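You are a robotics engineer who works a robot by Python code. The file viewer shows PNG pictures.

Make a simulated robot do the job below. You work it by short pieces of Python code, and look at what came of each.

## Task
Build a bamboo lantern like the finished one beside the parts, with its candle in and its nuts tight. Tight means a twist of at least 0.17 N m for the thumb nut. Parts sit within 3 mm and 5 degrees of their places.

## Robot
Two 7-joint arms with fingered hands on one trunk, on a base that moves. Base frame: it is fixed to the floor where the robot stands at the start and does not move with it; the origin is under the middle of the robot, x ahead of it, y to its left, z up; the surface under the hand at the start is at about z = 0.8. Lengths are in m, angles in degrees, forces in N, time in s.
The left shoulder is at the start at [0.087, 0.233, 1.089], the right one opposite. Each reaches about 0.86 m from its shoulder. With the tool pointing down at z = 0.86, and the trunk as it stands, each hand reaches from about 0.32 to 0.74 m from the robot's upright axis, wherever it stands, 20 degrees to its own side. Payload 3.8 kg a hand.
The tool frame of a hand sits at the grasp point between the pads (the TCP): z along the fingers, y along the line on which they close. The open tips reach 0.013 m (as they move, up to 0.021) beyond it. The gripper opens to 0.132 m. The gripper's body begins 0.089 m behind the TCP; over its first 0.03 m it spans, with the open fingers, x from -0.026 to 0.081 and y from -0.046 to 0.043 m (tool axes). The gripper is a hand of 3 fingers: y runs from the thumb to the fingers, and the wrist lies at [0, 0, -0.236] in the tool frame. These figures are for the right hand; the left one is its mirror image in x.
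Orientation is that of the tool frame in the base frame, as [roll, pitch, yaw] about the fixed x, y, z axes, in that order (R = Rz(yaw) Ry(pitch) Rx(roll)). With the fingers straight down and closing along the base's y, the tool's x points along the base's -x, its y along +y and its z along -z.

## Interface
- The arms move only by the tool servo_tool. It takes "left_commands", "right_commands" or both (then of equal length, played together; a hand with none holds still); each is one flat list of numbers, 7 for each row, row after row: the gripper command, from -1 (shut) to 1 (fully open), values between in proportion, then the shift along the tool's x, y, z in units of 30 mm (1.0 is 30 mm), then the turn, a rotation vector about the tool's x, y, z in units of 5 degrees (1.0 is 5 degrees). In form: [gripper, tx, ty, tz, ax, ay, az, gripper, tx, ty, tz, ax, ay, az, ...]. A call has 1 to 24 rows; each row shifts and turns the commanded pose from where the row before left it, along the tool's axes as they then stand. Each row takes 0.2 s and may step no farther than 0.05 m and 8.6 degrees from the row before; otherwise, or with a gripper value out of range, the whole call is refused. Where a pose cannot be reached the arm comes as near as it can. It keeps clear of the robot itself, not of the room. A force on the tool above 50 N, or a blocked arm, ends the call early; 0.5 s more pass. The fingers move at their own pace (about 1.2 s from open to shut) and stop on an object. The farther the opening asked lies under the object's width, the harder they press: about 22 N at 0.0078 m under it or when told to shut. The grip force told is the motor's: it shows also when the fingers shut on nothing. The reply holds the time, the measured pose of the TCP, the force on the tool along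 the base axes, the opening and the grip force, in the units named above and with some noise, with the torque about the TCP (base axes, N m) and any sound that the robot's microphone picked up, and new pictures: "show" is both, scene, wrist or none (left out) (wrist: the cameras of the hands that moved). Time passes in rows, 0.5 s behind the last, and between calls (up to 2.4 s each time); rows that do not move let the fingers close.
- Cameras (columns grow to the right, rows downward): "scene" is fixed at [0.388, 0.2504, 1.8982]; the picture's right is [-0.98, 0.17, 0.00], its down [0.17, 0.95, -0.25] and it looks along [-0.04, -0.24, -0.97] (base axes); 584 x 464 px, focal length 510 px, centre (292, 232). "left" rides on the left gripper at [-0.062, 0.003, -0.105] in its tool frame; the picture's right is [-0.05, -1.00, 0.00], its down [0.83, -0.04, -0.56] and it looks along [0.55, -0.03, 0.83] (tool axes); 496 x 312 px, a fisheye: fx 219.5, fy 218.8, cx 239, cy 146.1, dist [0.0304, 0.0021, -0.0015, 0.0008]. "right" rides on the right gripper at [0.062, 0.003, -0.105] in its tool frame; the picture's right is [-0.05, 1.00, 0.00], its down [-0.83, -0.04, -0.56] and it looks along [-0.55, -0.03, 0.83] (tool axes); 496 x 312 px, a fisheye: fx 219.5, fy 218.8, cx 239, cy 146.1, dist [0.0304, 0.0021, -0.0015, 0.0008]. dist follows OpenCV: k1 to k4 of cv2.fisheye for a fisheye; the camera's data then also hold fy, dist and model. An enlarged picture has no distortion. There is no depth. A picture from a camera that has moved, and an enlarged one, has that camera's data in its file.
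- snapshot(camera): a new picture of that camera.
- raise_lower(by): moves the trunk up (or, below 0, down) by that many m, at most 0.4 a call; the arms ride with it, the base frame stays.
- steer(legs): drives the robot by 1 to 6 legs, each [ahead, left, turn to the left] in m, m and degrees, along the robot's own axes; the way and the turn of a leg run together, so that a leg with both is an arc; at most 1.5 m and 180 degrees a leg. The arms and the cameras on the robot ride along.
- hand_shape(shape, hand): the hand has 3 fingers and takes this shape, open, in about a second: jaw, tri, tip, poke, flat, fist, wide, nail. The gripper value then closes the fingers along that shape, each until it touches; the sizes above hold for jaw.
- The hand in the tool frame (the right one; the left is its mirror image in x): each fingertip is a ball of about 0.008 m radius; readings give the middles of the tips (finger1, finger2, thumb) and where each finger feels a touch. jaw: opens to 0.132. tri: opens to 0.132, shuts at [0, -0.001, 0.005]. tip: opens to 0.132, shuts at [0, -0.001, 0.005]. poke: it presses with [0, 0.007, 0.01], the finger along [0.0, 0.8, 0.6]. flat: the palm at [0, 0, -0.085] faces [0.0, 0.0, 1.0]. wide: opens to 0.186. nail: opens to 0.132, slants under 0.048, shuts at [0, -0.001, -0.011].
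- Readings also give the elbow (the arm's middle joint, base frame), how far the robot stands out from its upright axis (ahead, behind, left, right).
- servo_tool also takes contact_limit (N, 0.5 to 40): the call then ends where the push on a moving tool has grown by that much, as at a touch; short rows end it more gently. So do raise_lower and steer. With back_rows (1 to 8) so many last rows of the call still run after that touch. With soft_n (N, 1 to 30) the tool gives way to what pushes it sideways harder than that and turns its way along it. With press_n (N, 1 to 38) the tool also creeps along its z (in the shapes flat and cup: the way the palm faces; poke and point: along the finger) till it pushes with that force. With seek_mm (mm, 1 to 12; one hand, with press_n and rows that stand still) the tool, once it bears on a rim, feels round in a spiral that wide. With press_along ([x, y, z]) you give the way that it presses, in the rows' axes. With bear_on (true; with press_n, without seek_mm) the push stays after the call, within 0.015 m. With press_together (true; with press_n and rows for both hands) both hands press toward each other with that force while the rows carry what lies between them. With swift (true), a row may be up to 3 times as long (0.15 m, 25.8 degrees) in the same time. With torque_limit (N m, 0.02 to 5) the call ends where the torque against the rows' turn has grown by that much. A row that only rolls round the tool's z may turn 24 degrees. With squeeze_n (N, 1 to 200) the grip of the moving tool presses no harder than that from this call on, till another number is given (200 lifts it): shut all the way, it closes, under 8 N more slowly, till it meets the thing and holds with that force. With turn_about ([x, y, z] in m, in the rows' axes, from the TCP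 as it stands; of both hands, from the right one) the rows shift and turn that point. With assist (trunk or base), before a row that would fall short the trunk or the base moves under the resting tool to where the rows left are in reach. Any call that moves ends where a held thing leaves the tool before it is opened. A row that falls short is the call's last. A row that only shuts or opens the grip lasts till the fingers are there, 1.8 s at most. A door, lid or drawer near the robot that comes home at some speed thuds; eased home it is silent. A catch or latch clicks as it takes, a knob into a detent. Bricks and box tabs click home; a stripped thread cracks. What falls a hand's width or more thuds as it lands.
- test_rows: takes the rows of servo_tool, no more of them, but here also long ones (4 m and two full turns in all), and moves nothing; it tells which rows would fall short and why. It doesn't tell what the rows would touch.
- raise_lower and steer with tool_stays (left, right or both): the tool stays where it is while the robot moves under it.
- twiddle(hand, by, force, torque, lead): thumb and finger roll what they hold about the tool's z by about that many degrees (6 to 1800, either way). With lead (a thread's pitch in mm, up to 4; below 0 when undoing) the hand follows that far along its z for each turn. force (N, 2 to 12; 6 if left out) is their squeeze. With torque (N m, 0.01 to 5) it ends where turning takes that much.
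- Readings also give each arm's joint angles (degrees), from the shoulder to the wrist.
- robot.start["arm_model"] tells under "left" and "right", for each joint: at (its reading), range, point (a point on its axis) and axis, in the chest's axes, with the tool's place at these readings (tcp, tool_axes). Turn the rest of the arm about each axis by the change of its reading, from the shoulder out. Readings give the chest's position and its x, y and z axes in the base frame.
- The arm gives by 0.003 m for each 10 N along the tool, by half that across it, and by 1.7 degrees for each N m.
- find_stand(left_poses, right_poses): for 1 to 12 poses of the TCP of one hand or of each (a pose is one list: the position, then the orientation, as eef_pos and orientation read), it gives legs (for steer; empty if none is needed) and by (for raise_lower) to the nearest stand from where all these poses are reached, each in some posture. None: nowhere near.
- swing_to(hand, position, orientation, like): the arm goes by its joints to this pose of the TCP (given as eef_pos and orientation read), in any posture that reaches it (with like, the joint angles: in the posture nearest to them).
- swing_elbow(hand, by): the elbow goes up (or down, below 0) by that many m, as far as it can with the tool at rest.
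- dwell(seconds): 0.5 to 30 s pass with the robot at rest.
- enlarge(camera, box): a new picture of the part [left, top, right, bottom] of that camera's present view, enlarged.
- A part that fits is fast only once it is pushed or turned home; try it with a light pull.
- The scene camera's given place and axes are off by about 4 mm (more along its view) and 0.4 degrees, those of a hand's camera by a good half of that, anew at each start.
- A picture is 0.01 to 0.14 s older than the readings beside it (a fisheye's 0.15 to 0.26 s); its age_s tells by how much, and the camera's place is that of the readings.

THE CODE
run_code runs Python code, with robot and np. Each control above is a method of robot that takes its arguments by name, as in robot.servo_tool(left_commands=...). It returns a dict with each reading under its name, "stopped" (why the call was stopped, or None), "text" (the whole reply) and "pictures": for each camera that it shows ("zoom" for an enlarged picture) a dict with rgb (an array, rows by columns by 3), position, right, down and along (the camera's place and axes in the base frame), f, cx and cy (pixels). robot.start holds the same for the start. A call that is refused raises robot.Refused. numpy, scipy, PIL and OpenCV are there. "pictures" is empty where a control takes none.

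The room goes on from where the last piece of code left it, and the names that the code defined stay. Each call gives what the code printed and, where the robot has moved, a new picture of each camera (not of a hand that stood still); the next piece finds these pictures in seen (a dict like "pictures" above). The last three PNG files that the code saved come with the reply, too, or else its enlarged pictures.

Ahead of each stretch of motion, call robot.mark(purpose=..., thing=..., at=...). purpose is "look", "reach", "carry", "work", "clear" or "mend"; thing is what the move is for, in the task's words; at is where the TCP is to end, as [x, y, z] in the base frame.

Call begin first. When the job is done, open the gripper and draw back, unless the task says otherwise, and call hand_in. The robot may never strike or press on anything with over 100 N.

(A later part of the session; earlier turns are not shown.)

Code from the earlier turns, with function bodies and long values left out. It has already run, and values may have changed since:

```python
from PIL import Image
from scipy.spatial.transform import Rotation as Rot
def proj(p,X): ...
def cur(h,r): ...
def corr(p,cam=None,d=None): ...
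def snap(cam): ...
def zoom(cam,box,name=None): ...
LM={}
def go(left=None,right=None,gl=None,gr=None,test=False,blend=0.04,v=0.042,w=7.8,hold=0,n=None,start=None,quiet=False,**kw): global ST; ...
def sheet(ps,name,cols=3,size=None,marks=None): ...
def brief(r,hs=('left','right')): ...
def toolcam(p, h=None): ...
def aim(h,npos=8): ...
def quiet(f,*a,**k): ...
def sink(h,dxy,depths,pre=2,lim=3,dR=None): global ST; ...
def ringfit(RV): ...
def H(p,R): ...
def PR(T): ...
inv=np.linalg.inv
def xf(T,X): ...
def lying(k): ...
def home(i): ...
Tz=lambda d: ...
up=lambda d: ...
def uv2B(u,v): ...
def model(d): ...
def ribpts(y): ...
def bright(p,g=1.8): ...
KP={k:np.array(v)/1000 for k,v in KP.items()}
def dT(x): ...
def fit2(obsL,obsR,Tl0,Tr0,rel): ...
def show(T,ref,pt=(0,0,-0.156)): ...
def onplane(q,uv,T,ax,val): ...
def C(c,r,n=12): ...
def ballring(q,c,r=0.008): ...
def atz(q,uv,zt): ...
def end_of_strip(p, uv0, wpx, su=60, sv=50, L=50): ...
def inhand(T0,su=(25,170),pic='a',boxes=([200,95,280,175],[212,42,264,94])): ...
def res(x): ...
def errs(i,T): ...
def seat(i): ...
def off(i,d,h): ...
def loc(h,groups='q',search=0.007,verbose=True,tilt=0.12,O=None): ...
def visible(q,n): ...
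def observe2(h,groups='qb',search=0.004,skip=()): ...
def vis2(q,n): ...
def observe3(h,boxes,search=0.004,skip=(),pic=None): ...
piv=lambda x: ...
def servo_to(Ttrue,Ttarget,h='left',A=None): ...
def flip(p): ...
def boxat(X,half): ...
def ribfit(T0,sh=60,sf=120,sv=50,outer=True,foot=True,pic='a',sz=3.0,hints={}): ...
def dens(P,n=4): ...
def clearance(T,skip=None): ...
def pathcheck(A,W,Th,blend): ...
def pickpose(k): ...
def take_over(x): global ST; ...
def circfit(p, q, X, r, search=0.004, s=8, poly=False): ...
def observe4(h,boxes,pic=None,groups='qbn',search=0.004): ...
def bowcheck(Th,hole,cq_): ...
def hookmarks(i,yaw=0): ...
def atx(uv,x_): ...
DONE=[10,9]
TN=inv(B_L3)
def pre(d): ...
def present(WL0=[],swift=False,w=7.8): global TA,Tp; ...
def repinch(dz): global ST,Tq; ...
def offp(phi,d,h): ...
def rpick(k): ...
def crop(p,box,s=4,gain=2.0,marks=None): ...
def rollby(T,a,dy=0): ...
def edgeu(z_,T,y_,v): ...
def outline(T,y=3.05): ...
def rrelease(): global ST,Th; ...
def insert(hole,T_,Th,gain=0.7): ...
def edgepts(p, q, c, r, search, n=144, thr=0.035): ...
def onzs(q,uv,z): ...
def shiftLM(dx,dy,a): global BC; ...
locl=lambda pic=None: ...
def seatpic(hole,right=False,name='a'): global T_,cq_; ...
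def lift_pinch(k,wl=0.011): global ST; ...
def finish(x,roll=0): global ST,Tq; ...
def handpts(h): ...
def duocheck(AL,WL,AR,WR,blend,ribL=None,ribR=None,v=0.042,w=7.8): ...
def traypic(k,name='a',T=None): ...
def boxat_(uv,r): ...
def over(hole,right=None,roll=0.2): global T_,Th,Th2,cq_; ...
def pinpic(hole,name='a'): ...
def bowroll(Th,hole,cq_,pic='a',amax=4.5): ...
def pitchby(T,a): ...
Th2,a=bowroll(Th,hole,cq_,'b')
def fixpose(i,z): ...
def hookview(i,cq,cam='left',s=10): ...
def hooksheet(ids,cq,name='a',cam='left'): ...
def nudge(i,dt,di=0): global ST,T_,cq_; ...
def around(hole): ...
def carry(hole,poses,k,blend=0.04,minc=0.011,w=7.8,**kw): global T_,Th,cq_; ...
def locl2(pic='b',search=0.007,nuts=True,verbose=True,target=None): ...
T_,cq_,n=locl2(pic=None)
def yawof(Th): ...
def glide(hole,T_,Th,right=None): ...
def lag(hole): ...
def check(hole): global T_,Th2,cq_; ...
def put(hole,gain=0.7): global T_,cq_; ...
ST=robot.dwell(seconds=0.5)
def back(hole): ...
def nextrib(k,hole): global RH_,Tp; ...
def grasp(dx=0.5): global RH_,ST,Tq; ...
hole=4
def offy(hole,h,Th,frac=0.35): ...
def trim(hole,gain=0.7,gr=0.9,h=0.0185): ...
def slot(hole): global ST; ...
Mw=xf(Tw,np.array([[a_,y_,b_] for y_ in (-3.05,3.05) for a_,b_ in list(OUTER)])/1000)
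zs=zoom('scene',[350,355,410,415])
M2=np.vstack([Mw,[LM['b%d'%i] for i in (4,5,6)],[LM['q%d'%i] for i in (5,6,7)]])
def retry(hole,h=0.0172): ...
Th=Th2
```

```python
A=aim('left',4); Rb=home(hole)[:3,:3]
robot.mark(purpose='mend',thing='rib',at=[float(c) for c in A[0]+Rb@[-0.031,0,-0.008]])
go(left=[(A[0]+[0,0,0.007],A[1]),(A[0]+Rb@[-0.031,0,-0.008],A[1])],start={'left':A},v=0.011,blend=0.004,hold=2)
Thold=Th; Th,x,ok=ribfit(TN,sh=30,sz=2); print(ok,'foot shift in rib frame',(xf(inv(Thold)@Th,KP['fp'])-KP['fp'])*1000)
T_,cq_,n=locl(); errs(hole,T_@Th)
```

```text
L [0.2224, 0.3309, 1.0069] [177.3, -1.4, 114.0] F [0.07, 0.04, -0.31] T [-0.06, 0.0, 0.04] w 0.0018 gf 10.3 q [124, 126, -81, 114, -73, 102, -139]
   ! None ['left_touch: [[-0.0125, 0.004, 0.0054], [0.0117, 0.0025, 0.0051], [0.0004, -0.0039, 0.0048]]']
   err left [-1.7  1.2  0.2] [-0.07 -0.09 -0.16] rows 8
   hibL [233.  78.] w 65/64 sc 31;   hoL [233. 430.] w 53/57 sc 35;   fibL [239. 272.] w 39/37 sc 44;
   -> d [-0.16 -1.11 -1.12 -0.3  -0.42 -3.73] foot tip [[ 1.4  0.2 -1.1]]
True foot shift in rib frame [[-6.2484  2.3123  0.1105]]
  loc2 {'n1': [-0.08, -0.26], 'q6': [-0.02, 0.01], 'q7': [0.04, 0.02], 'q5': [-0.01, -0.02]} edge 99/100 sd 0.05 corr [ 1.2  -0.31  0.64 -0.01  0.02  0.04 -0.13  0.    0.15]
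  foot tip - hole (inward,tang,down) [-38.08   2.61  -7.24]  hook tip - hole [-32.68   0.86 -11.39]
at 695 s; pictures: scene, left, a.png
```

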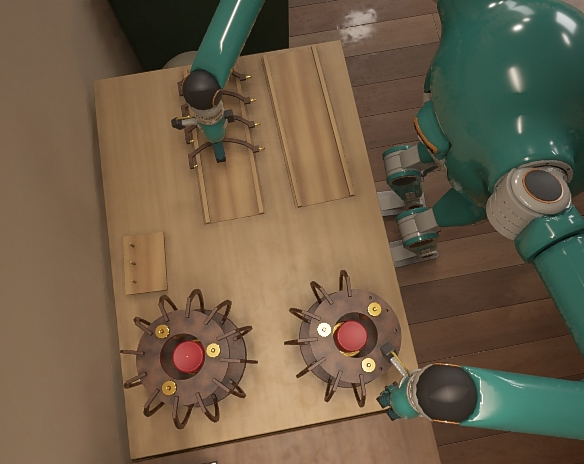

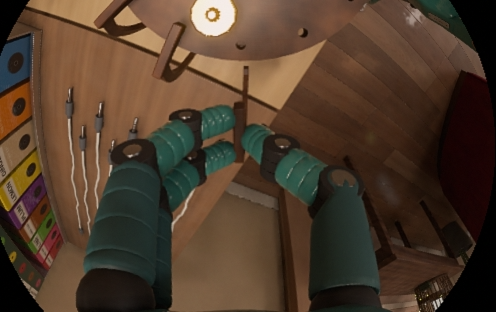

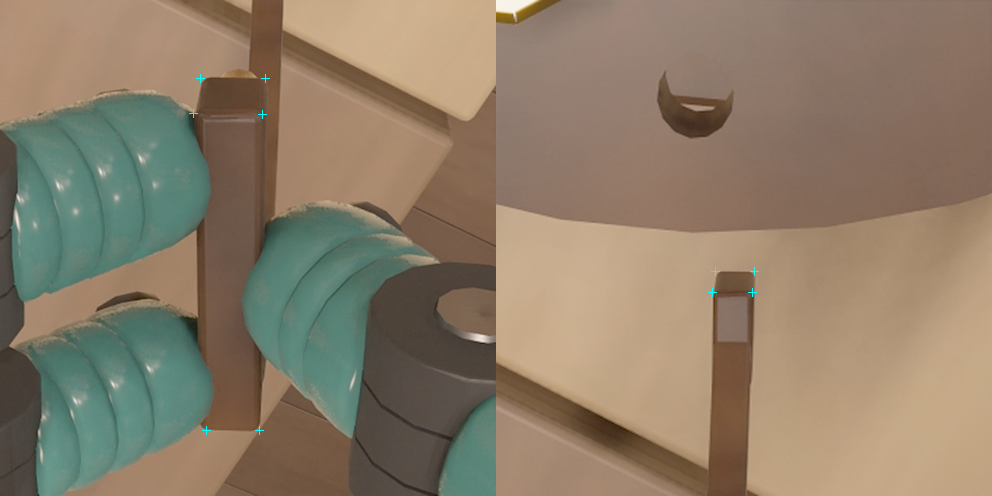

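```python
def hookshot():
    uv=proj(toolcam(snap('left')),xf(TN,[KP['hibL'],KP['hibR']])).mean(0); bx=[int(uv[0])-12,int(uv[1])-10,int(uv[0])+12,int(uv[1])+14]
    acc=[zoom('left',bx) for _ in range(3)]; p=acc[0]; p['rgb']=np.mean([np.asarray(a['rgb']).astype(float) for a in acc],0); return p
def hookcmp(p0,p1,T0,T1,name='c'):
    ims=[]
    for p,T in ((p0,T0),(p1,T1)):
        M=proj(toolcam(p),xf(T,[KP['hibL'],KP['hibR'],KP['hitL'],KP['hitR']])); c=proj(toolcam(p),xf(T0,[KP['hibL'],KP['hibR']])).mean(0).round().astype(int)
        q=dict(p); q['rgb']=255*(p['rgb']/255)**0.5
        ims.append(crop(q,(c[0]-60,c[1]-35,c[0]+60,c[1]+85),s=5,gain=1.0,marks=[((0,255,255),M)]))
        g=np.log(p['rgb'].sum(2)+20)[c[1]-35:c[1]+85,c[0]-14:c[0]+20].mean(1); d=np.diff(g)
        pk=[(round(i+1+0.5*(abs(d[i-1])-abs(d[i+1]))/(abs(d[i-1])-2*abs(d[i])+abs(d[i+1])),1),round(float(d[i]),3)) for i in range(1,len(d)-1) if abs(d[i])>0.012 and abs(d[i])>=abs(d[i-1]) and abs(d[i])>abs(d[i+1])]
        print('  edges',[(float(a),b_) for a,b_ in pk])
    S=Image.new('RGB',(1200,600)); S.paste(ims[0],(0,0)); S.paste(ims[1],(600,0)); S.save(name+'.png')
P0=hookshot(); Th0=Th
for a_ in (0,1): T=pitchby(Th,a_); print(a_,proj(toolcam(P0),xf(T,[KP['hp'],(KP['hibL']+KP['hibR'])/2,(KP['hitL']+KP['hitR'])/2]))[:,1])
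glide(hole,T_,Th); check(hole); hookcmp(P0,hookshot(),Th0,Th2)
```

```text
0 [246.14   243.4947 295.5831]
1 [244.1645 244.4691 298.9947]
L [0.2384, 0.3013, 1.0036] [176.8, 0.4, 113.5] F [0.22, 0.31, -0.14] T [-0.02, 0.01, 0.01] w 0.0017 gf 9.6 q [123, 123, -80, 116, -71, 99, -134]
   ! None ['left_touch: [[-0.0116, 0.004, 0.0044], [0.0117, 0.0034, 0.0048], [-0.0002, -0.0027, 0.0055]]']
   err left [-0.3  0.  -0.3] [ 0.01  0.11 -0.1 ] rows 8
  loc2 {'q7': [-0.05, 0.0], 'q8': [0.06, 0.04], 'q6': [-0.03, 0.01], 'q5': [0.02, -0.04], 'n1': [-0.05, -0.39]} edge 71/72 sd 0.11 corr [-0.67 -0.79 -1.63 -0.03  0.01  0.09 -0.02  0.01  0.22]
  foot tip - hole (inward,tang,down) [ 1.08 -0.24 -4.67]  hook tip - hole [ 1.13 -0.93 -9.39]
  bow edge 238 238 side -3.05 grad -5.556 lens 210 267 pred 237 roll -0.11 True
  foot tip - hole (inward,tang,down) [ 1.08  0.07 -4.67]  hook tip - hole [ 1.13 -0.9  -9.39]
  lag deg [ 0.11  0.07 -0.11] -> foot (inward,tang) [ 0.2 -0.3]
  edges [(22.7, -0.085), (27.1, 0.022), (29.0, 0.017), (34.8, -0.36), (38.9, -0.012), (77.9, -0.022), (80.7, 0.072), (84.0, -0.076), (87.2, 0.077), (92.9, -0.127), (95.6, 0.198), (99.5, -0.129)]
  edges [(1.9, -0.029), (4.1, -0.029), (5.8, -0.026), (7.8, -0.016), (12.0, -0.019), (20.2, 0.204), (33.0, 0.063), (34.9, -0.118), (82.7, 0.071), (86.1, -0.067), (89.8, 0.105), (91.8, 0.096), (94.7, -0.135), (97.6, 0.223), (101.2, -0.168), (104.8, -0.022)]
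at 697 s; pictures: scene, left, a.png, b.png, c.png
```

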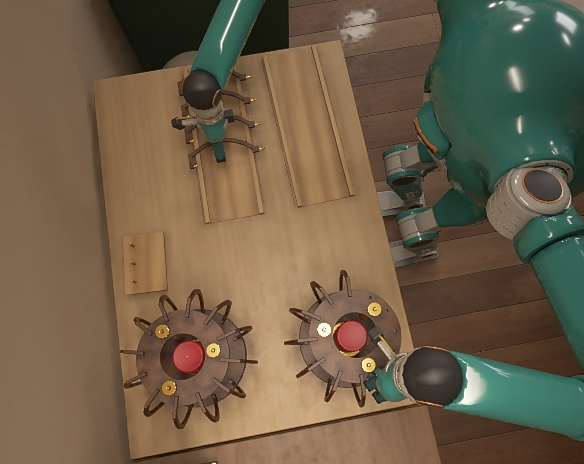

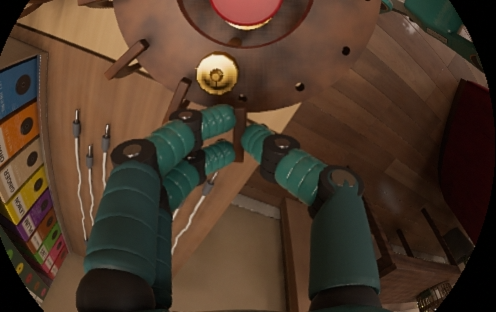

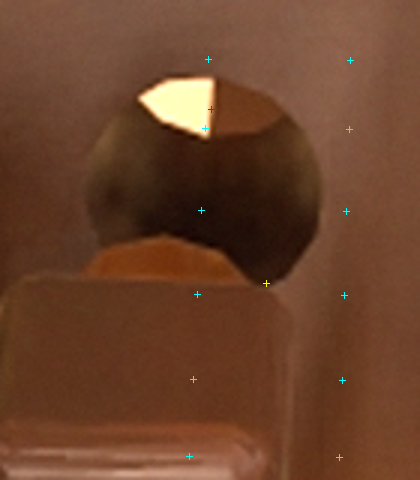

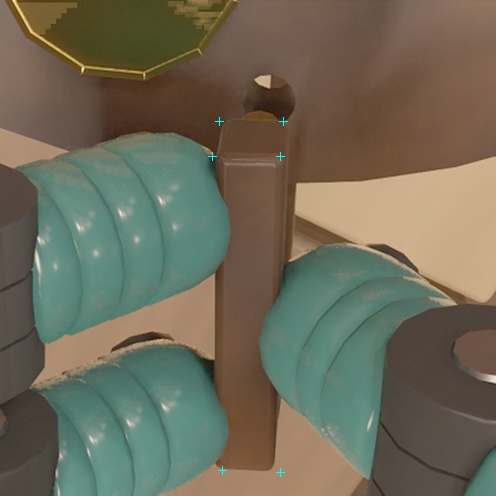

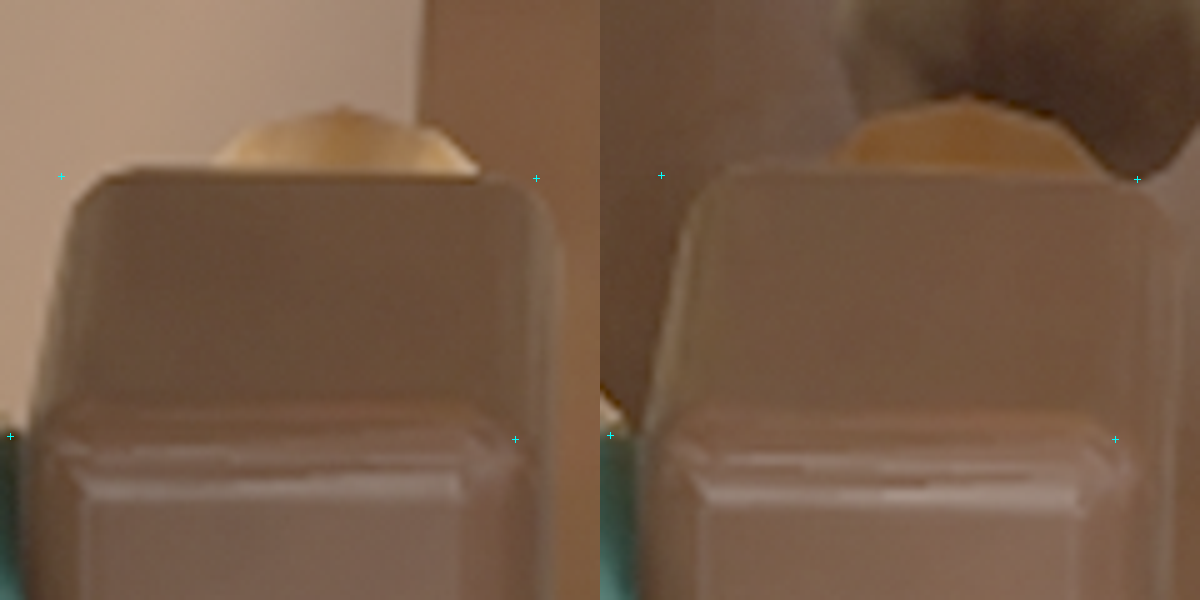

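```python
def adj(T,x): return T@H([0,0,-0.156],np.eye(3))@dT(x)@H([0,0,0.156],np.eye(3))
Th,a=bowroll(adj(Th2,[0.05,0,0,0,0.78,1.3]),hole,cq_,None); errs(hole,T_@Th)
P1=hookshot(); Th1=Th
trim(hole,h=0.0178); check(hole); hookcmp(P1,hookshot(),Th1,Th2)
```

```text
bow edge 238 238 side -3.05 grad -5.561 lens 210 267 pred 234 roll -0.26 True
  foot tip - hole (inward,tang,down) [ 3.46  0.82 -4.7 ]  hook tip - hole [ 1.38 -0.52 -9.59]
L [0.2383, 0.3017, 1.004] [176.1, -0.4, 114.0] F [-0.28, -0.33, -0.33] T [-0.01, -0.03, 0.02] w 0.0017 gf 9.6 q [123, 124, -80, 117, -72, 99, -134]
   ! None ['left_touch: [[-0.0118, 0.0048, 0.0045], [0.011, 0.0029, 0.0048], [0.0005, -0.0023, 0.0044]]']
  loc2 {'q7': [-0.06, -0.04], 'q8': [0.06, 0.11], 'q6': [-0.06, -0.03], 'q5': [0.06, -0.0], 'n1': [0.01, -0.96]} edge 68/72 sd 0.10 corr [-0.15 -1.26  0.32 -0.07  0.02 -0.11 -0.01  0.06  0.21]
  foot tip - hole (inward,tang,down) [-0.34  0.32 -3.73]  hook tip - hole [ 0.03  0.53 -8.43]
  bow edge 256 233 side -3.05 grad -4.333 lens 215 272 pred 257 roll 0.02 True
  foot tip - hole (inward,tang,down) [-0.34  0.27 -3.73]  hook tip - hole [ 0.03  0.53 -8.43]
  lag deg [-0.21  0.11 -0.2 ] -> foot (inward,tang) [0.3 0.7]
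  edges [(2.9, -0.026), (5.3, -0.021), (9.0, -0.025), (11.1, -0.029), (13.0, -0.019), (20.0, 0.199), (24.9, -0.016), (31.8, 0.068), (34.1, -0.096), (81.4, 0.083), (85.1, -0.057), (88.4, 0.096), (91.2, 0.107), (93.7, -0.141), (96.4, 0.212), (100.3, -0.157)]
  edges [(6.2, 0.02), (9.0, 0.028), (11.0, 0.039), (13.1, 0.042), (14.8, 0.04), (20.5, 0.148), (25.0, -0.017), (31.9, 0.073), (34.0, -0.101), (73.2, 0.012), (81.4, 0.087), (85.1, -0.049), (88.4, 0.091), (91.2, 0.103), (93.7, -0.134), (96.5, 0.218), (100.3, -0.161)]
at 698 s; pictures: scene, a.png, b.png, c.png
```

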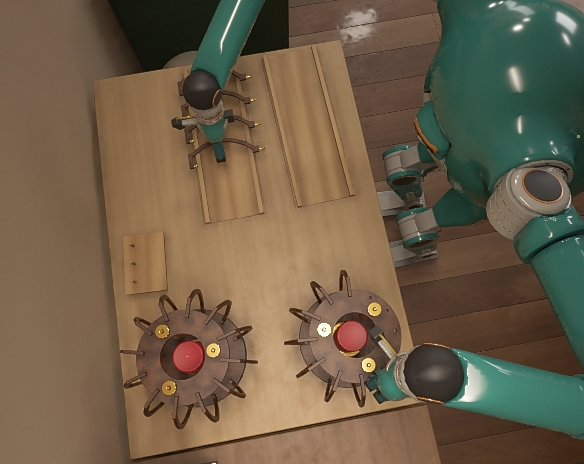

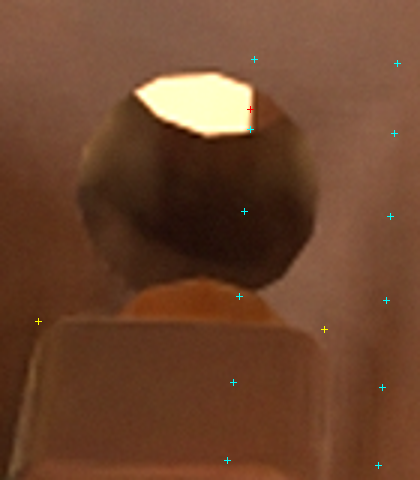

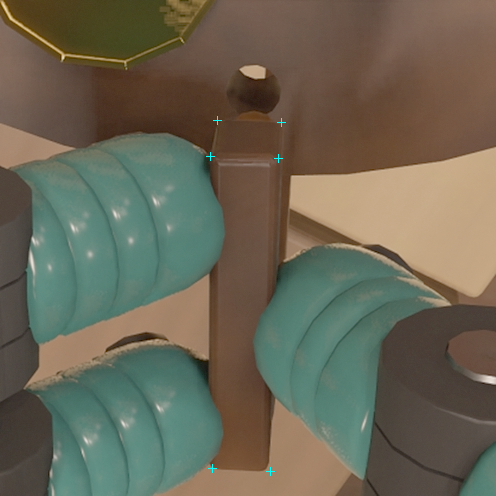

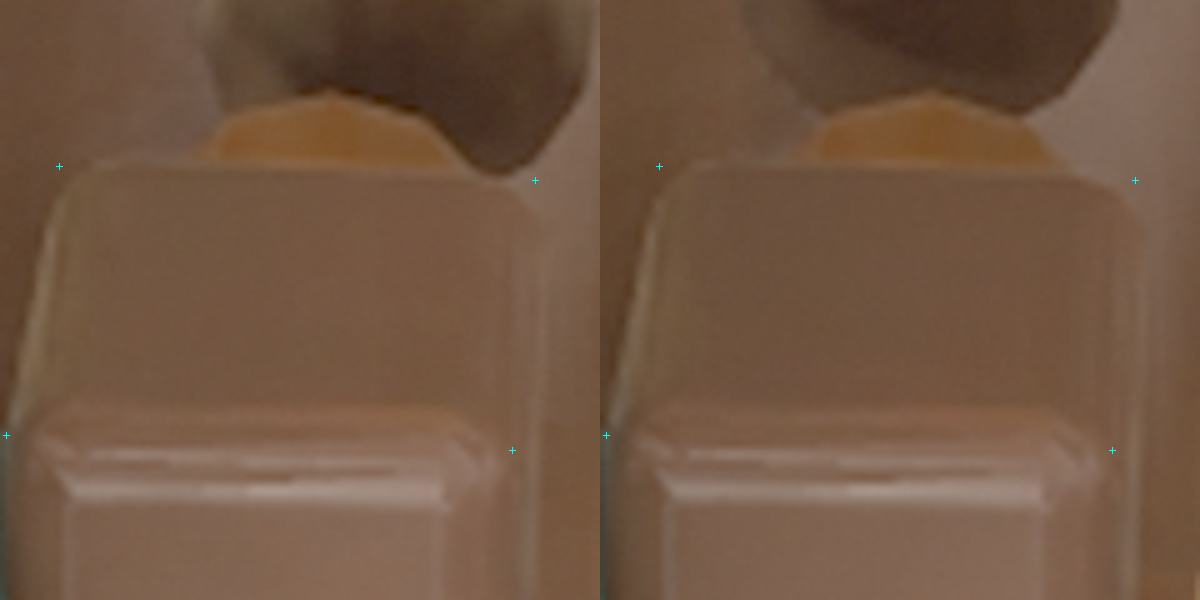

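```python
Th=Th2
robot.mark(purpose='carry',thing='rib',at=[float(c) for c in (seat(hole)@inv(Th))[:3,3]])
put(hole,gain=0.6)
```

```text
nail gap 15.2 to seat 18.8
  aim [0.2376 0.3016 1.0026]
L [0.2378, 0.301, 0.9882] [176.2, -0.4, 114.0] F [-0.4, 1.3, -0.4] T [-0.01, -0.02, 0.0] w 0.0008 gf 10.1 q [122, 124, -81, 118, -73, 96, -134]
   ! None ['left_touch: [[-0.0119, 0.0041, 0.0038], [0.011, 0.003, 0.0053], [-0.0007, -0.0025, 0.0031]]']
   [[-0.0123, 0.0078, 0.0057], [0.0119, 0.007, 0.0052], [0.0003, -0.0072, 0.0025]]
  loc2 {'q7': [0.06, -0.0], 'q6': [-0.26, 0.03], 'q5': [0.09, -1.05], 'n1': [-0.76, -0.36]} edge 43/46 sd 0.12 corr [-0.77 -0.32 -0.49 -0.03 -0.    0.46 -0.13  0.27  0.13]
  foot tip - hole (inward,tang,down) [-0.71  0.18 11.52]  hook tip - hole [-0.44  0.2   6.81]
L [0.2379, 0.301, 0.9883] [176.2, -0.4, 114.0] F [-0.16, 0.42, -0.03] T [0.03, -0.01, 0.01] w 0.0089 gf 0.0 q [122, 124, -81, 118, -73, 96, -134]
[[-0.0117, 0.012, 0.0054], [0.013, 0.0113, 0.0048], [0.0007, -0.0132, 0.0036]]
[3, 4, 5]
at 701 s; pictures: scene, left, a.png, b.png
```

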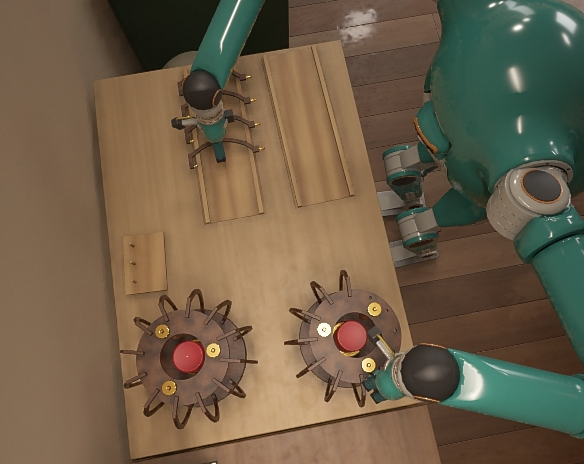

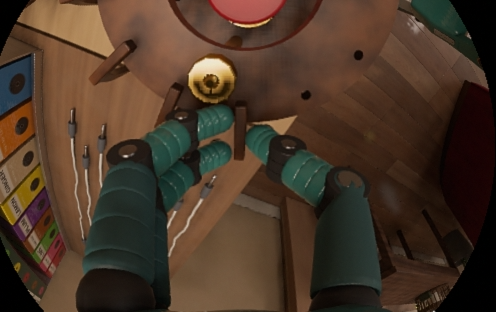

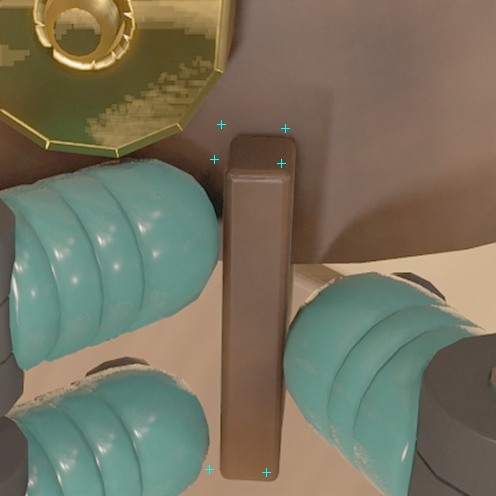

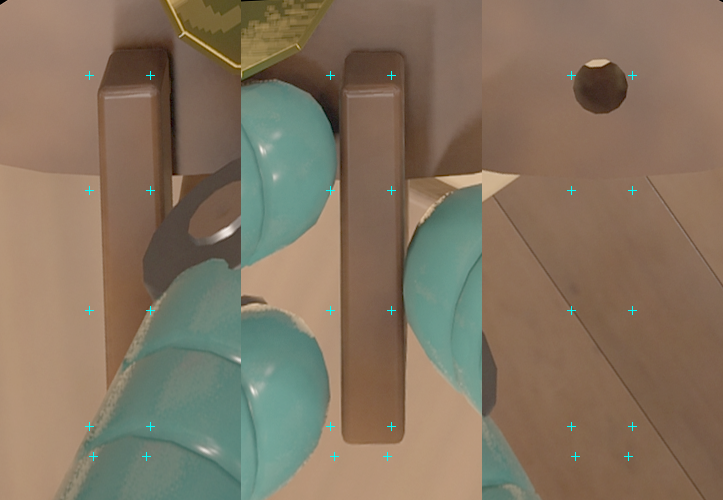

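```python
DONE.append(4)
print(nextrib(2,4))
```

```text
L [0.2372, 0.3031, 1.0356] [176.2, -0.4, 114.0] F [0.4, 0.2, 0.4] T [0.0, 0.0, 0.0] w 0.0236 gf 0.0 q [124, 122, -74, 114, -70, 105, -134]
R [0.4694, -0.2628, 0.8059] [179.9, 0.2, 0.0] F [0.2, -0.8, -0.6] T [0.04, -0.01, 0.03] w 0.0052 gf 9.0 q [121, 44, -100, 74, -74, 72, -38]
   ! None ['right_touch: [[0.0106, 0.0034, -0.0114], [-0.0105, 0.0037, -0.0109], [0.0004, -0.0045, -0.012]]']
[[0.0122, 0.0089, -0.0117], [-0.0122, 0.0092, -0.011], [0.0004, -0.0116, -0.013]]
[3, 4, 5]
  duo {'hands': [482, 471, 452, 429, 410, 378, 343, 312, 285, 256, 230, 208, 190, 170, 139, 111, 81, 55, 45], 'rib': [551, 540, 517, 481, 452, 419, 390, 351, 308, 266, 229, 196, 164, 135, 109, 77, 41, 23, 19]}
  lowest point of left hand 1.007
21 rows: ['every row is in reach']
L [0.3475, -0.0091, 1.0362] [139.3, 1.8, -34.0] F [-0.01, -0.17, 0.21] T [0.02, 0.0, 0.02] w 0.0236 gf 0.1 q [136, 75, -102, 86, -26, 88, 92]
R [0.3494, -0.0683, 0.9483] [-180.0, -51.8, 55.1] F [-0.07, 0.12, -0.23] T [0.02, 0.01, 0.02] w 0.0042 gf 8.9 q [125, 53, -90, 126, -132, 44, -20]
   ! None ['right_touch: [[0.011, 0.0031, -0.0118], [-0.0093, 0.0049, -0.0114], [-0.0002, -0.0056, -0.0126]]']
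   err left [-0.8  0.9 -1.1] [ 0.1   0.08 -0.06] rows 21
   err right [-0.6  1.7 -1.7] [-0.16  0.11  0.1 ] rows 21
   hibL [266. 114.] w 55/55 sc 34;   hoL [249. 424.] w 51/50 sc 38;   fibL [273. 238.] w 37/34 sc 44;
   -> d [-1.31  1.18 -1.7  -1.25  2.11 -0.93] foot tip [[-5.  -4.8 -2.1]]
   hibL [254.  98.] w 56/56 sc 34;   hoL [237. 406.] w 51/51 sc 37;   fibL [242. 264.] w 36/34 sc 44;
   -> d [-0.2  -0.04  0.21 -0.03  0.06 -0.09] foot tip [[ 0.  -0.1  0.2]]
True
at 708 s; pictures: scene, right, left, b.png, a.png
```

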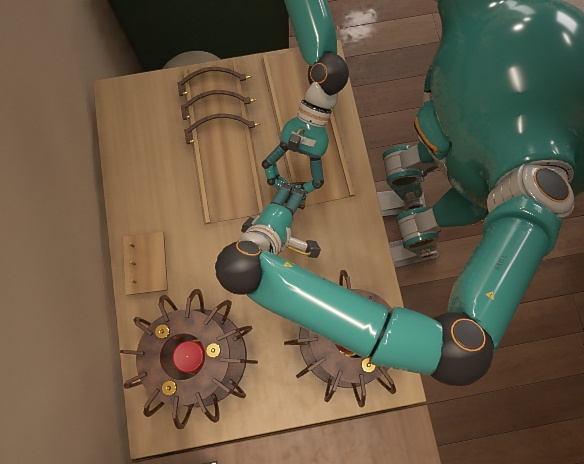

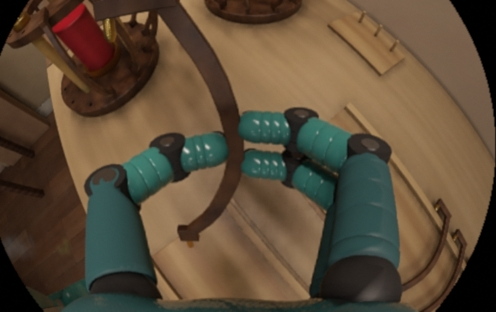

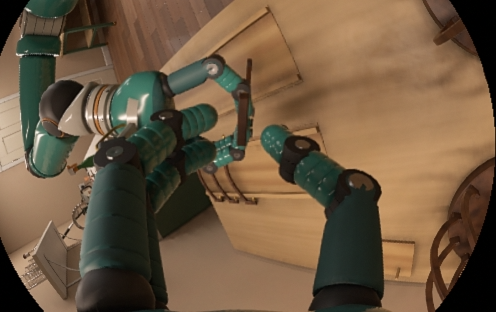

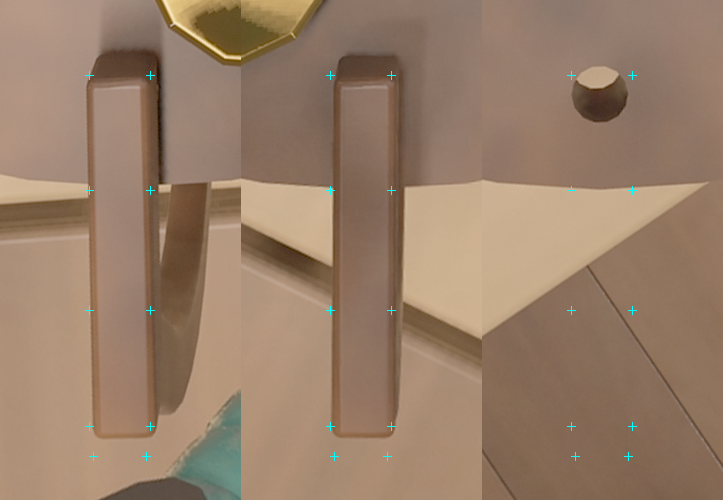

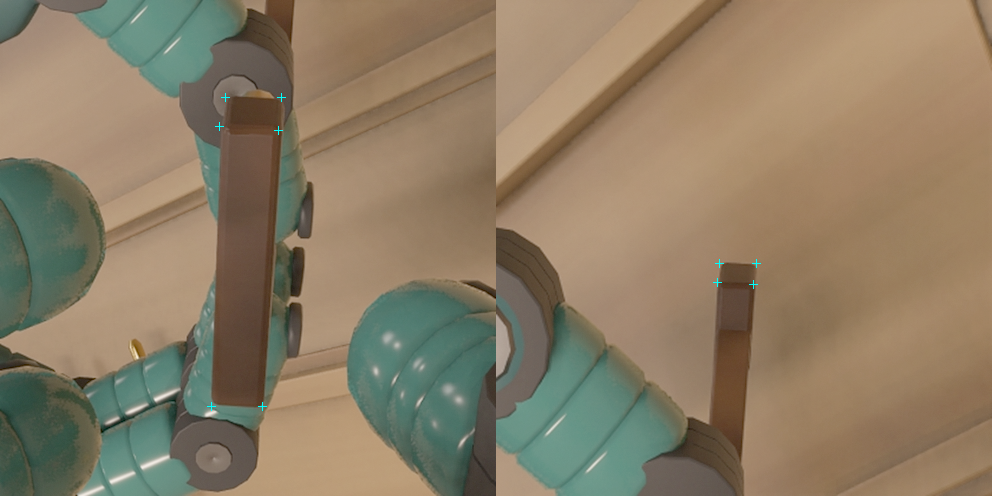

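```python
ok=grasp(0.5); print(ok, ST['left_fingertips'])
```

```text
hibL [268.  82.] w 66/64 sc 34;   hoL [244. 434.] w 61/57 sc 42;   fibL [245. 266.] w 40/37 sc 44;
   -> d [-0.04  1.11 -1.85  0.26 -0.09  0.02] foot tip [[ 0.3 -0.2 -1.9]]
L [0.3425, -0.0197, 1.0221] [140.6, 3.8, -34.4] F [-0.05, 0.19, 0.02] T [0.01, 0.01, 0.02] w 0.0014 gf 10.2 q [136, 73, -102, 88, -27, 86, 93]
   ! None ['left_touch: [[-0.0112, 0.003, 0.005], [0.0109, 0.0032, 0.0056], [0.0003, -0.003, 0.0048]]', 'right_touch: [[0.0108, 0.0028, -0.012], [-0.01, 0.0039, -0.01], [0.0, -0.005, -0.0118]]']
   hibL [244.  66.] w 63/64 sc 30;   hoL [228. 420.] w 56/57 sc 39;   fibL [251. 270.] w 39/37 sc 44;
   -> d [ 0.99 -1.   -0.72 -0.91 -0.72 -1.17] foot tip [[ 1.1 -1.7 -0.8]]
True [[-0.0121, 0.0092, 0.006], [0.0124, 0.0085, 0.005], [-0.0006, -0.0099, 0.0044]]
at 712 s; pictures: scene, left, a.png
```

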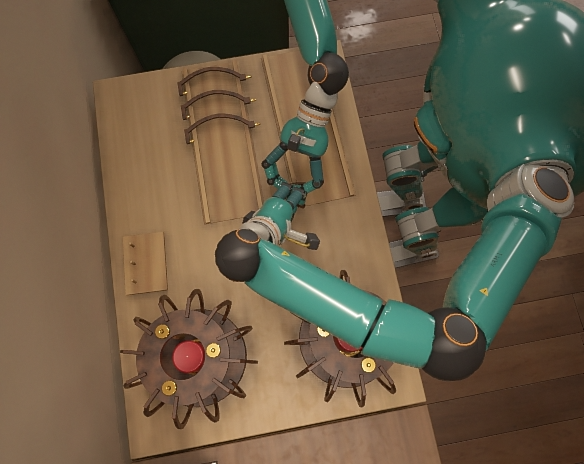

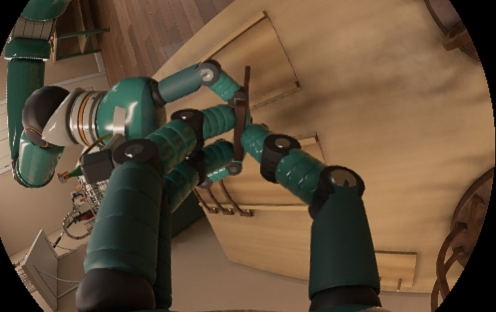

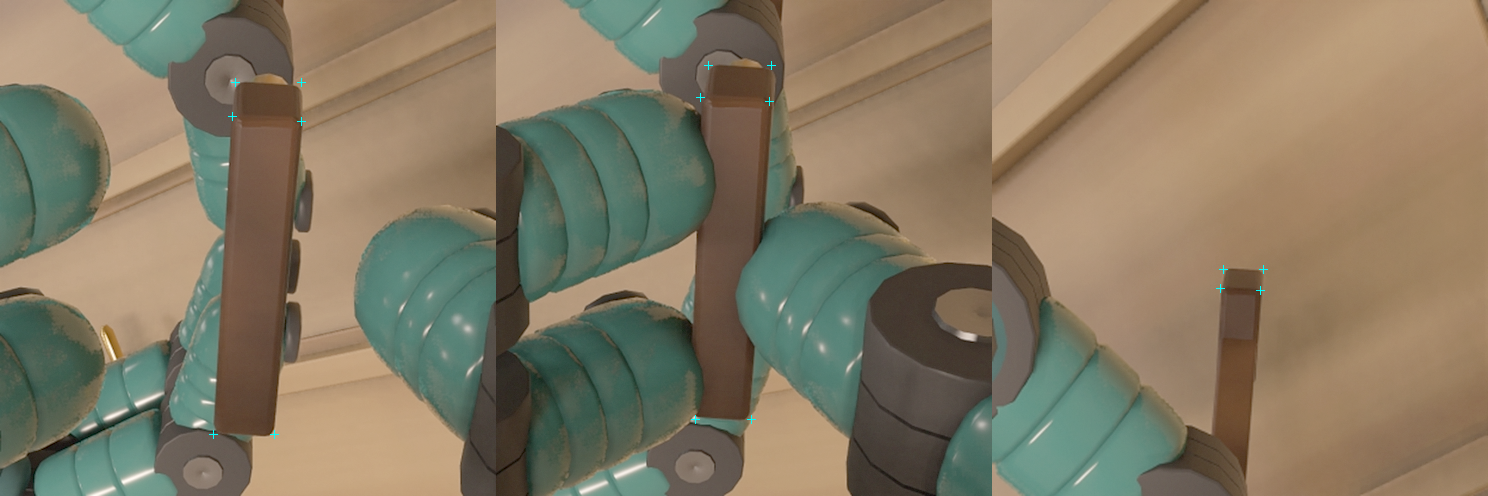

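```python
hole=5
if rrelease(): print(carry(5,around(5),3,w=10.5,swift=True))
P0=hookshot(); Th0=Th
```

```text
L [0.3423, -0.0196, 1.0223] [140.8, 3.9, -34.5] F [0.4, -0.2, -0.4] T [0.02, -0.02, -0.03] w 0.0015 gf 9.9 q [137, 73, -102, 88, -27, 87, 94]
   ! None ['left_touch: [[-0.0109, 0.0024, 0.0047], [0.0117, 0.0032, 0.0042], [-0.0002, -0.0029, 0.0046]]']
   hibL [250.  66.] w 68/64 sc 36;   hoL [227. 418.] w 55/57 sc 41;   fibL [268. 258.] w 41/37 sc 42;
   -> d [ 0.95 -0.73 -0.66 -1.76  0.04 -0.27] foot tip [[-1.1 -4.5 -1. ]]
  clear mm {'ring': 24, 'base': 22, 'core': 31, 'model': 147, 'table': 12, 'ribs': 27}
23 rows: ['every row is in reach']
L [0.1722, 0.2951, 1.0107] [175.2, -0.2, 145.5] F [0.39, 0.29, 0.21] T [-0.01, 0.03, 0.01] w 0.0015 gf 10.4 q [130, 133, -79, 128, -70, 105, -99]
R [0.4724, -0.3243, 0.8057] [179.8, -0.1, 0.1] F [0.23, 0.23, -0.2] T [-0.01, -0.01, 0.0] w 0.025 gf 0.0 q [121, 52, -103, 78, -73, 70, -43]
   ! None ['left_touch: [[-0.0114, 0.0028, 0.0052], [0.0115, 0.0029, 0.0053], [-0.0002, -0.0024, 0.0043]]']
   err left [-0.4  1.8  0.3] [ 0.22  0.15 -0.17] rows 23
   err right [2.  1.5 0.5] [-0.2  -0.1   0.29] rows 23
   hibL [249. 100.] w 66/64 sc 29;   hoL [228. 418.] w 53/57 sc 19;   fibL [259. 266.] w 40/37 sc 44;
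   -> d [-6.16 -0.76  8.32 -1.3   1.4  -0.26] foot tip [[ 2.  -3.5  8.1]]
False
  loc2 {'n1': [-0.23, -0.42], 'q6': [0.01, 0.0], 'q7': [-0.02, 0.0], 'q8': [0.03, 0.01]} edge 93/93 sd 0.06 corr [-1.37 -0.12 -1.85 -0.01  0.01  0.24 -0.16 -0.03  0.14]
  foot tip - hole (inward,tang,down) [-41.08  -1.98  -1.5 ]  hook tip - hole [-44.1   -0.44  -6.44]
False
at 719 s; pictures: scene, right, left, a.png
```

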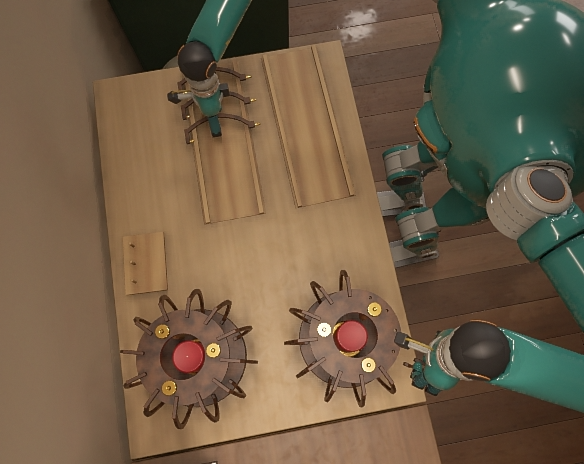

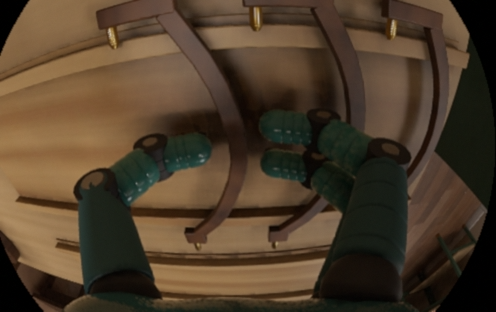

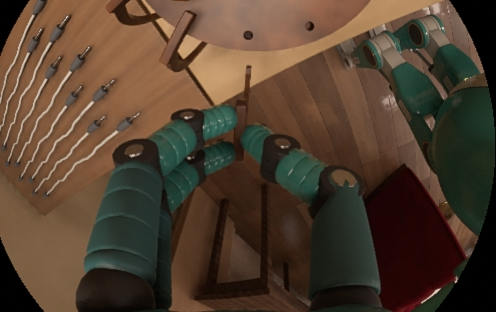

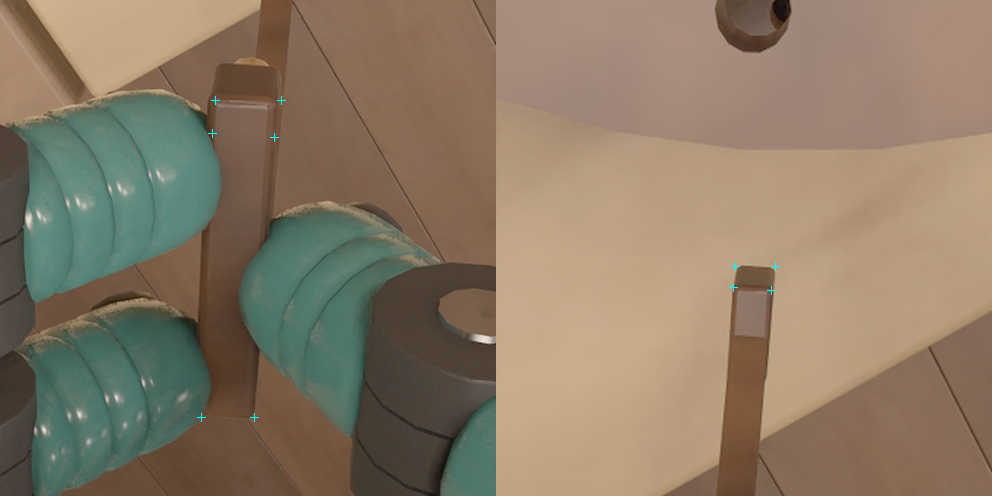

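```python
Th,x,ok=ribfit(TN,sh=30,sz=2,hints={'hibL':(248,63),'hoL':(227,417)}); errs(hole,T_@Th); P0=hookshot(); Th0=Th
```

```text
hibL [246.  64.] w 63/64 sc 30;   hoL [229. 418.] w 52/57 sc 19;   fibL [259. 266.] w 40/37 sc 44;
   -> d [ 0.98 -0.84 -0.39 -1.33 -0.55 -1.2 ] foot tip [[ 0.6 -3.1 -0.6]]
  foot tip - hole (inward,tang,down) [-39.67  -1.67 -10.17]  hook tip - hole [-37.4   -0.47 -14.65]
at 719 s; pictures: a.png
```

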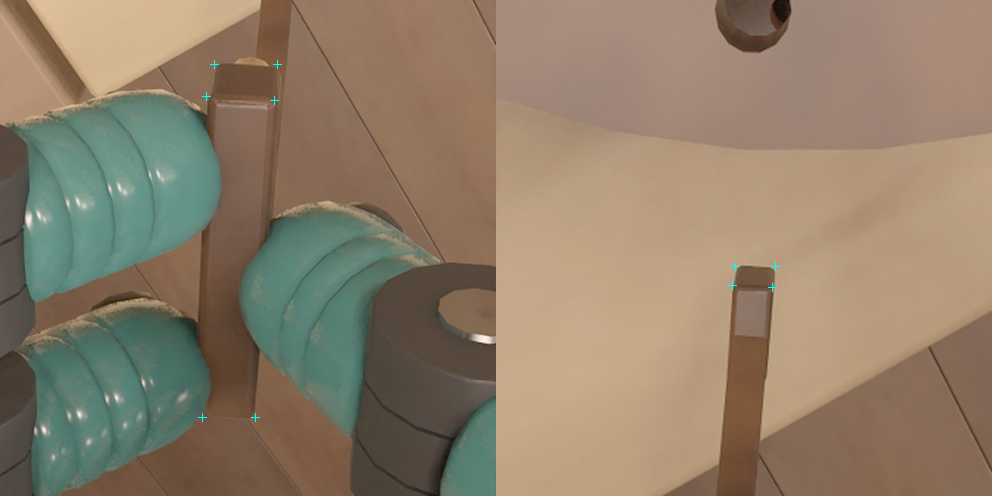

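```python
glide(hole,T_,Th); check(hole); P1=hookshot(); hookcmp(P0,P1,Th0,Th2)
```

```text
L [0.2028, 0.2719, 1.0037] [175.8, 0.6, 145.1] F [0.4, -0.07, -0.29] T [-0.02, 0.0, -0.01] w 0.0015 gf 10.1 q [128, 127, -80, 127, -70, 102, -95]
   ! None ['left_touch: [[-0.0122, 0.0024, 0.005], [0.012, 0.0029, 0.0055], [-0.0003, -0.0029, 0.0049]]']
   err left [-0.7 -0.6 -1.2] [0.15 0.2  0.2 ] rows 8
  loc2 {'q8': [-0.03, 0.0], 'q9': [0.03, 0.08], 'n0': [0.18, -0.06], 'n1': [0.02, -0.38], 'q7': [-0.04, -0.03], 'q6': [0.03, -0.01]} edge 75/82 sd 0.08 corr [-0.28 -0.55 -0.22 -0.05  0.01  0.05  0.01 -0.13  0.32]
  foot tip - hole (inward,tang,down) [ 1.07  1.33 -3.73]  hook tip - hole [ 1.    0.96 -8.44]
  bow edge 254 225 side -3.05 grad -4.880 lens 211 270 pred 258 roll 0.21 True
  foot tip - hole (inward,tang,down) [ 1.07  0.71 -3.73]  hook tip - hole [ 1.    0.91 -8.44]
  lag deg [-0.    0.26  0.2 ] -> foot (inward,tang) [0.8 0. ]
  edges [(26.2, 0.077), (30.4, 0.036), (35.4, -0.258), (80.4, 0.078), (84.0, -0.042), (87.3, 0.145), (88.6, 0.139), (92.2, -0.149), (95.0, 0.309), (98.9, -0.129)]
  edges [(5.1, -0.024), (7.1, -0.041), (9.2, -0.035), (11.8, -0.03), (14.0, -0.027), (15.6, -0.02), (21.1, -0.033), (25.0, 0.228), (32.5, 0.039), (35.7, -0.091), (80.7, 0.083), (84.2, -0.029), (87.4, 0.135), (88.5, 0.13), (92.3, -0.135), (95.0, 0.301), (99.0, -0.131)]
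at 721 s; pictures: scene, left, a.png, b.png, c.png
```

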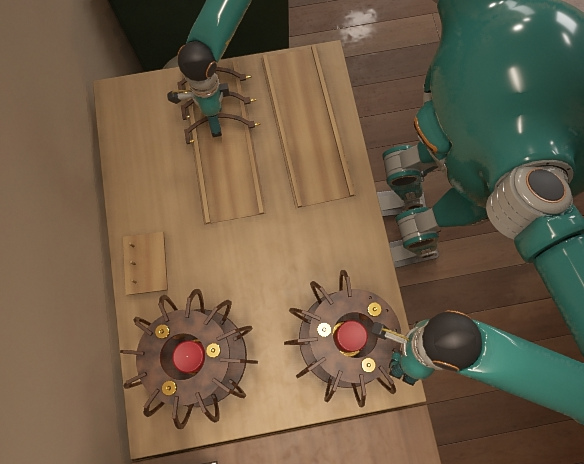

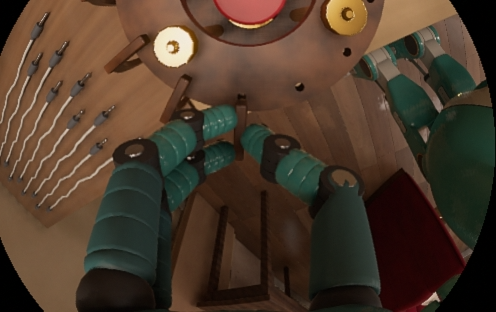

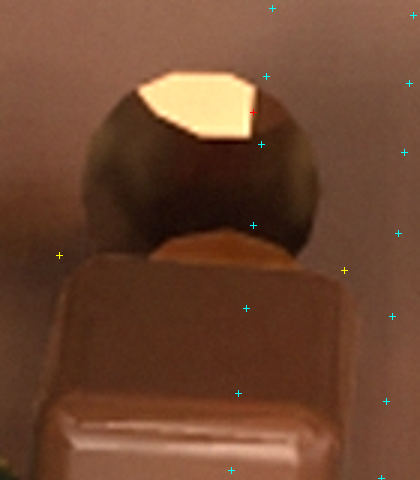

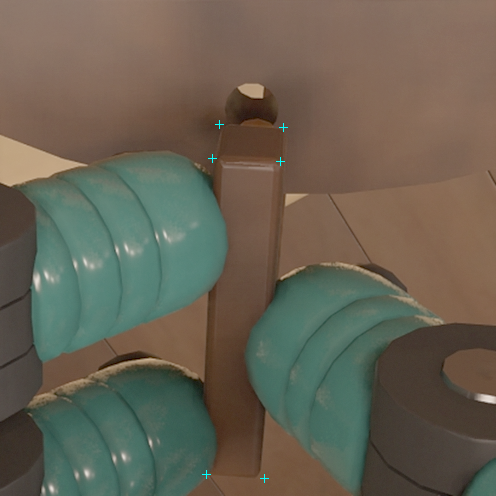

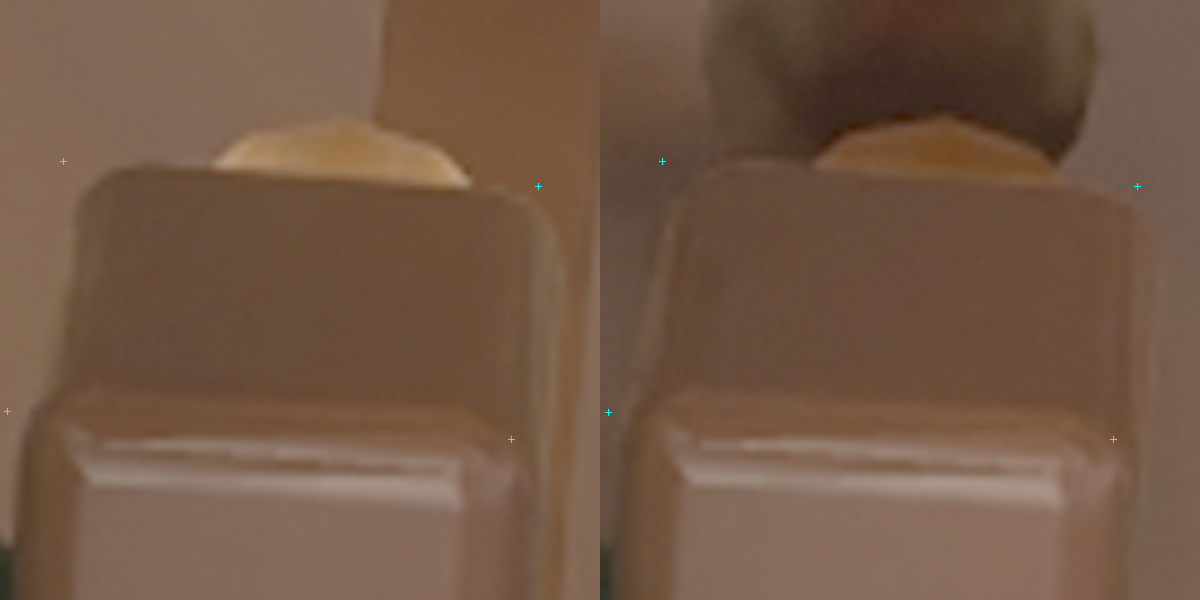

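```python
def insert(hole,T_,Th,gain=0.7):
    f,hh=quiet(errs,hole,T_@Th); e=(0.6*f+0.4*hh)*1000*gain; d=home(hole)[:3,:3]@[-e[0],-e[1],0]
    A=aim('left',8); la=Rot.from_matrix(A[1]@cur('left',ST)[1].T).as_rotvec(); la[2]=0
    nail=xf(T_,[[-0.012,0.008,0.0135]])[:,2].min()-0.9746; tot=min(nail*1000-0.2,15.1-f[2]*1000+0.5); print('  nail gap %.1f'%(nail*1000),'to seat %.1f'%(15.1-f[2]*1000))
    steps=[1.0,2.5,4.3]+list(np.linspace(6.8,tot,int(np.ceil((tot-6.8)/3))+1))
    sink('left',d[:2],steps,pre=0,lim=3,dR=Rot.from_rotvec(-0.6*la).as_matrix()); print('  ',ST['left_fingertips'])
    if not ST['stopped']: DONE.append(hole)
    T2,cq2,n=locl(); f,hh=errs(hole,T2@Th); return T2,cq2,f
Th=Th2; put(hole,gain=0.85)
```

```text
nail gap 16.2 to seat 18.8
  aim [0.2036 0.2724 1.0049]
L [0.2033, 0.2732, 0.9903] [175.8, 0.7, 145.1] F [1.0, 0.4, 0.1] T [0.01, -0.02, 0.01] w 0.0015 gf 10.1 q [126, 128, -82, 128, -71, 99, -96]
   ! None ['left_touch: [[-0.0124, 0.0035, 0.0048], [0.012, 0.003, 0.0049], [0.0008, -0.0035, 0.0048]]']
   [[-0.0114, 0.0085, 0.0044], [0.0124, 0.0085, 0.005], [-0.0006, -0.0099, 0.0044]]
  loc2 {'q8': [0.01, 0.01], 'n0': [0.26, 0.1], 'n1': [-0.01, -0.46], 'q7': [-0.0, 0.0]} edge 55/58 sd 0.11 corr [-0.41 -1.07  1.45 -0.01 -0.01 -0.04 -0.18  0.01  0.12]
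  foot tip - hole (inward,tang,down) [0.42 0.23 8.57]  hook tip - hole [0.18 0.33 3.84]
  aim [0.2032 0.2732 0.9888]
L [0.2041, 0.2736, 0.9872] [175.8, 0.7, 145.1] F [-0.8, -0.2, 3.5] T [0.06, -0.01, -0.07] w 0.0006 gf 10.2 q [126, 128, -82, 128, -72, 98, -96]
   ! None ['left_touch: [[-0.0118, 0.003, 0.0045], [0.0129, 0.0041, 0.0041], [-0.0004, -0.0034, 0.0044]]']
L [0.2039, 0.2738, 0.9869] [175.8, 0.7, 145.1] F [-0.04, -0.03, 2.93] T [0.04, -0.05, 0.03] w 0.009 gf 0.2 q [126, 128, -82, 128, -72, 98, -96]
[[-0.0122, 0.0125, 0.0052], [0.0126, 0.0108, 0.0052], [0.0005, -0.012, 0.0034]]
[4, 5, 6]
at 725 s; pictures: scene, left, a.png, b.png
```

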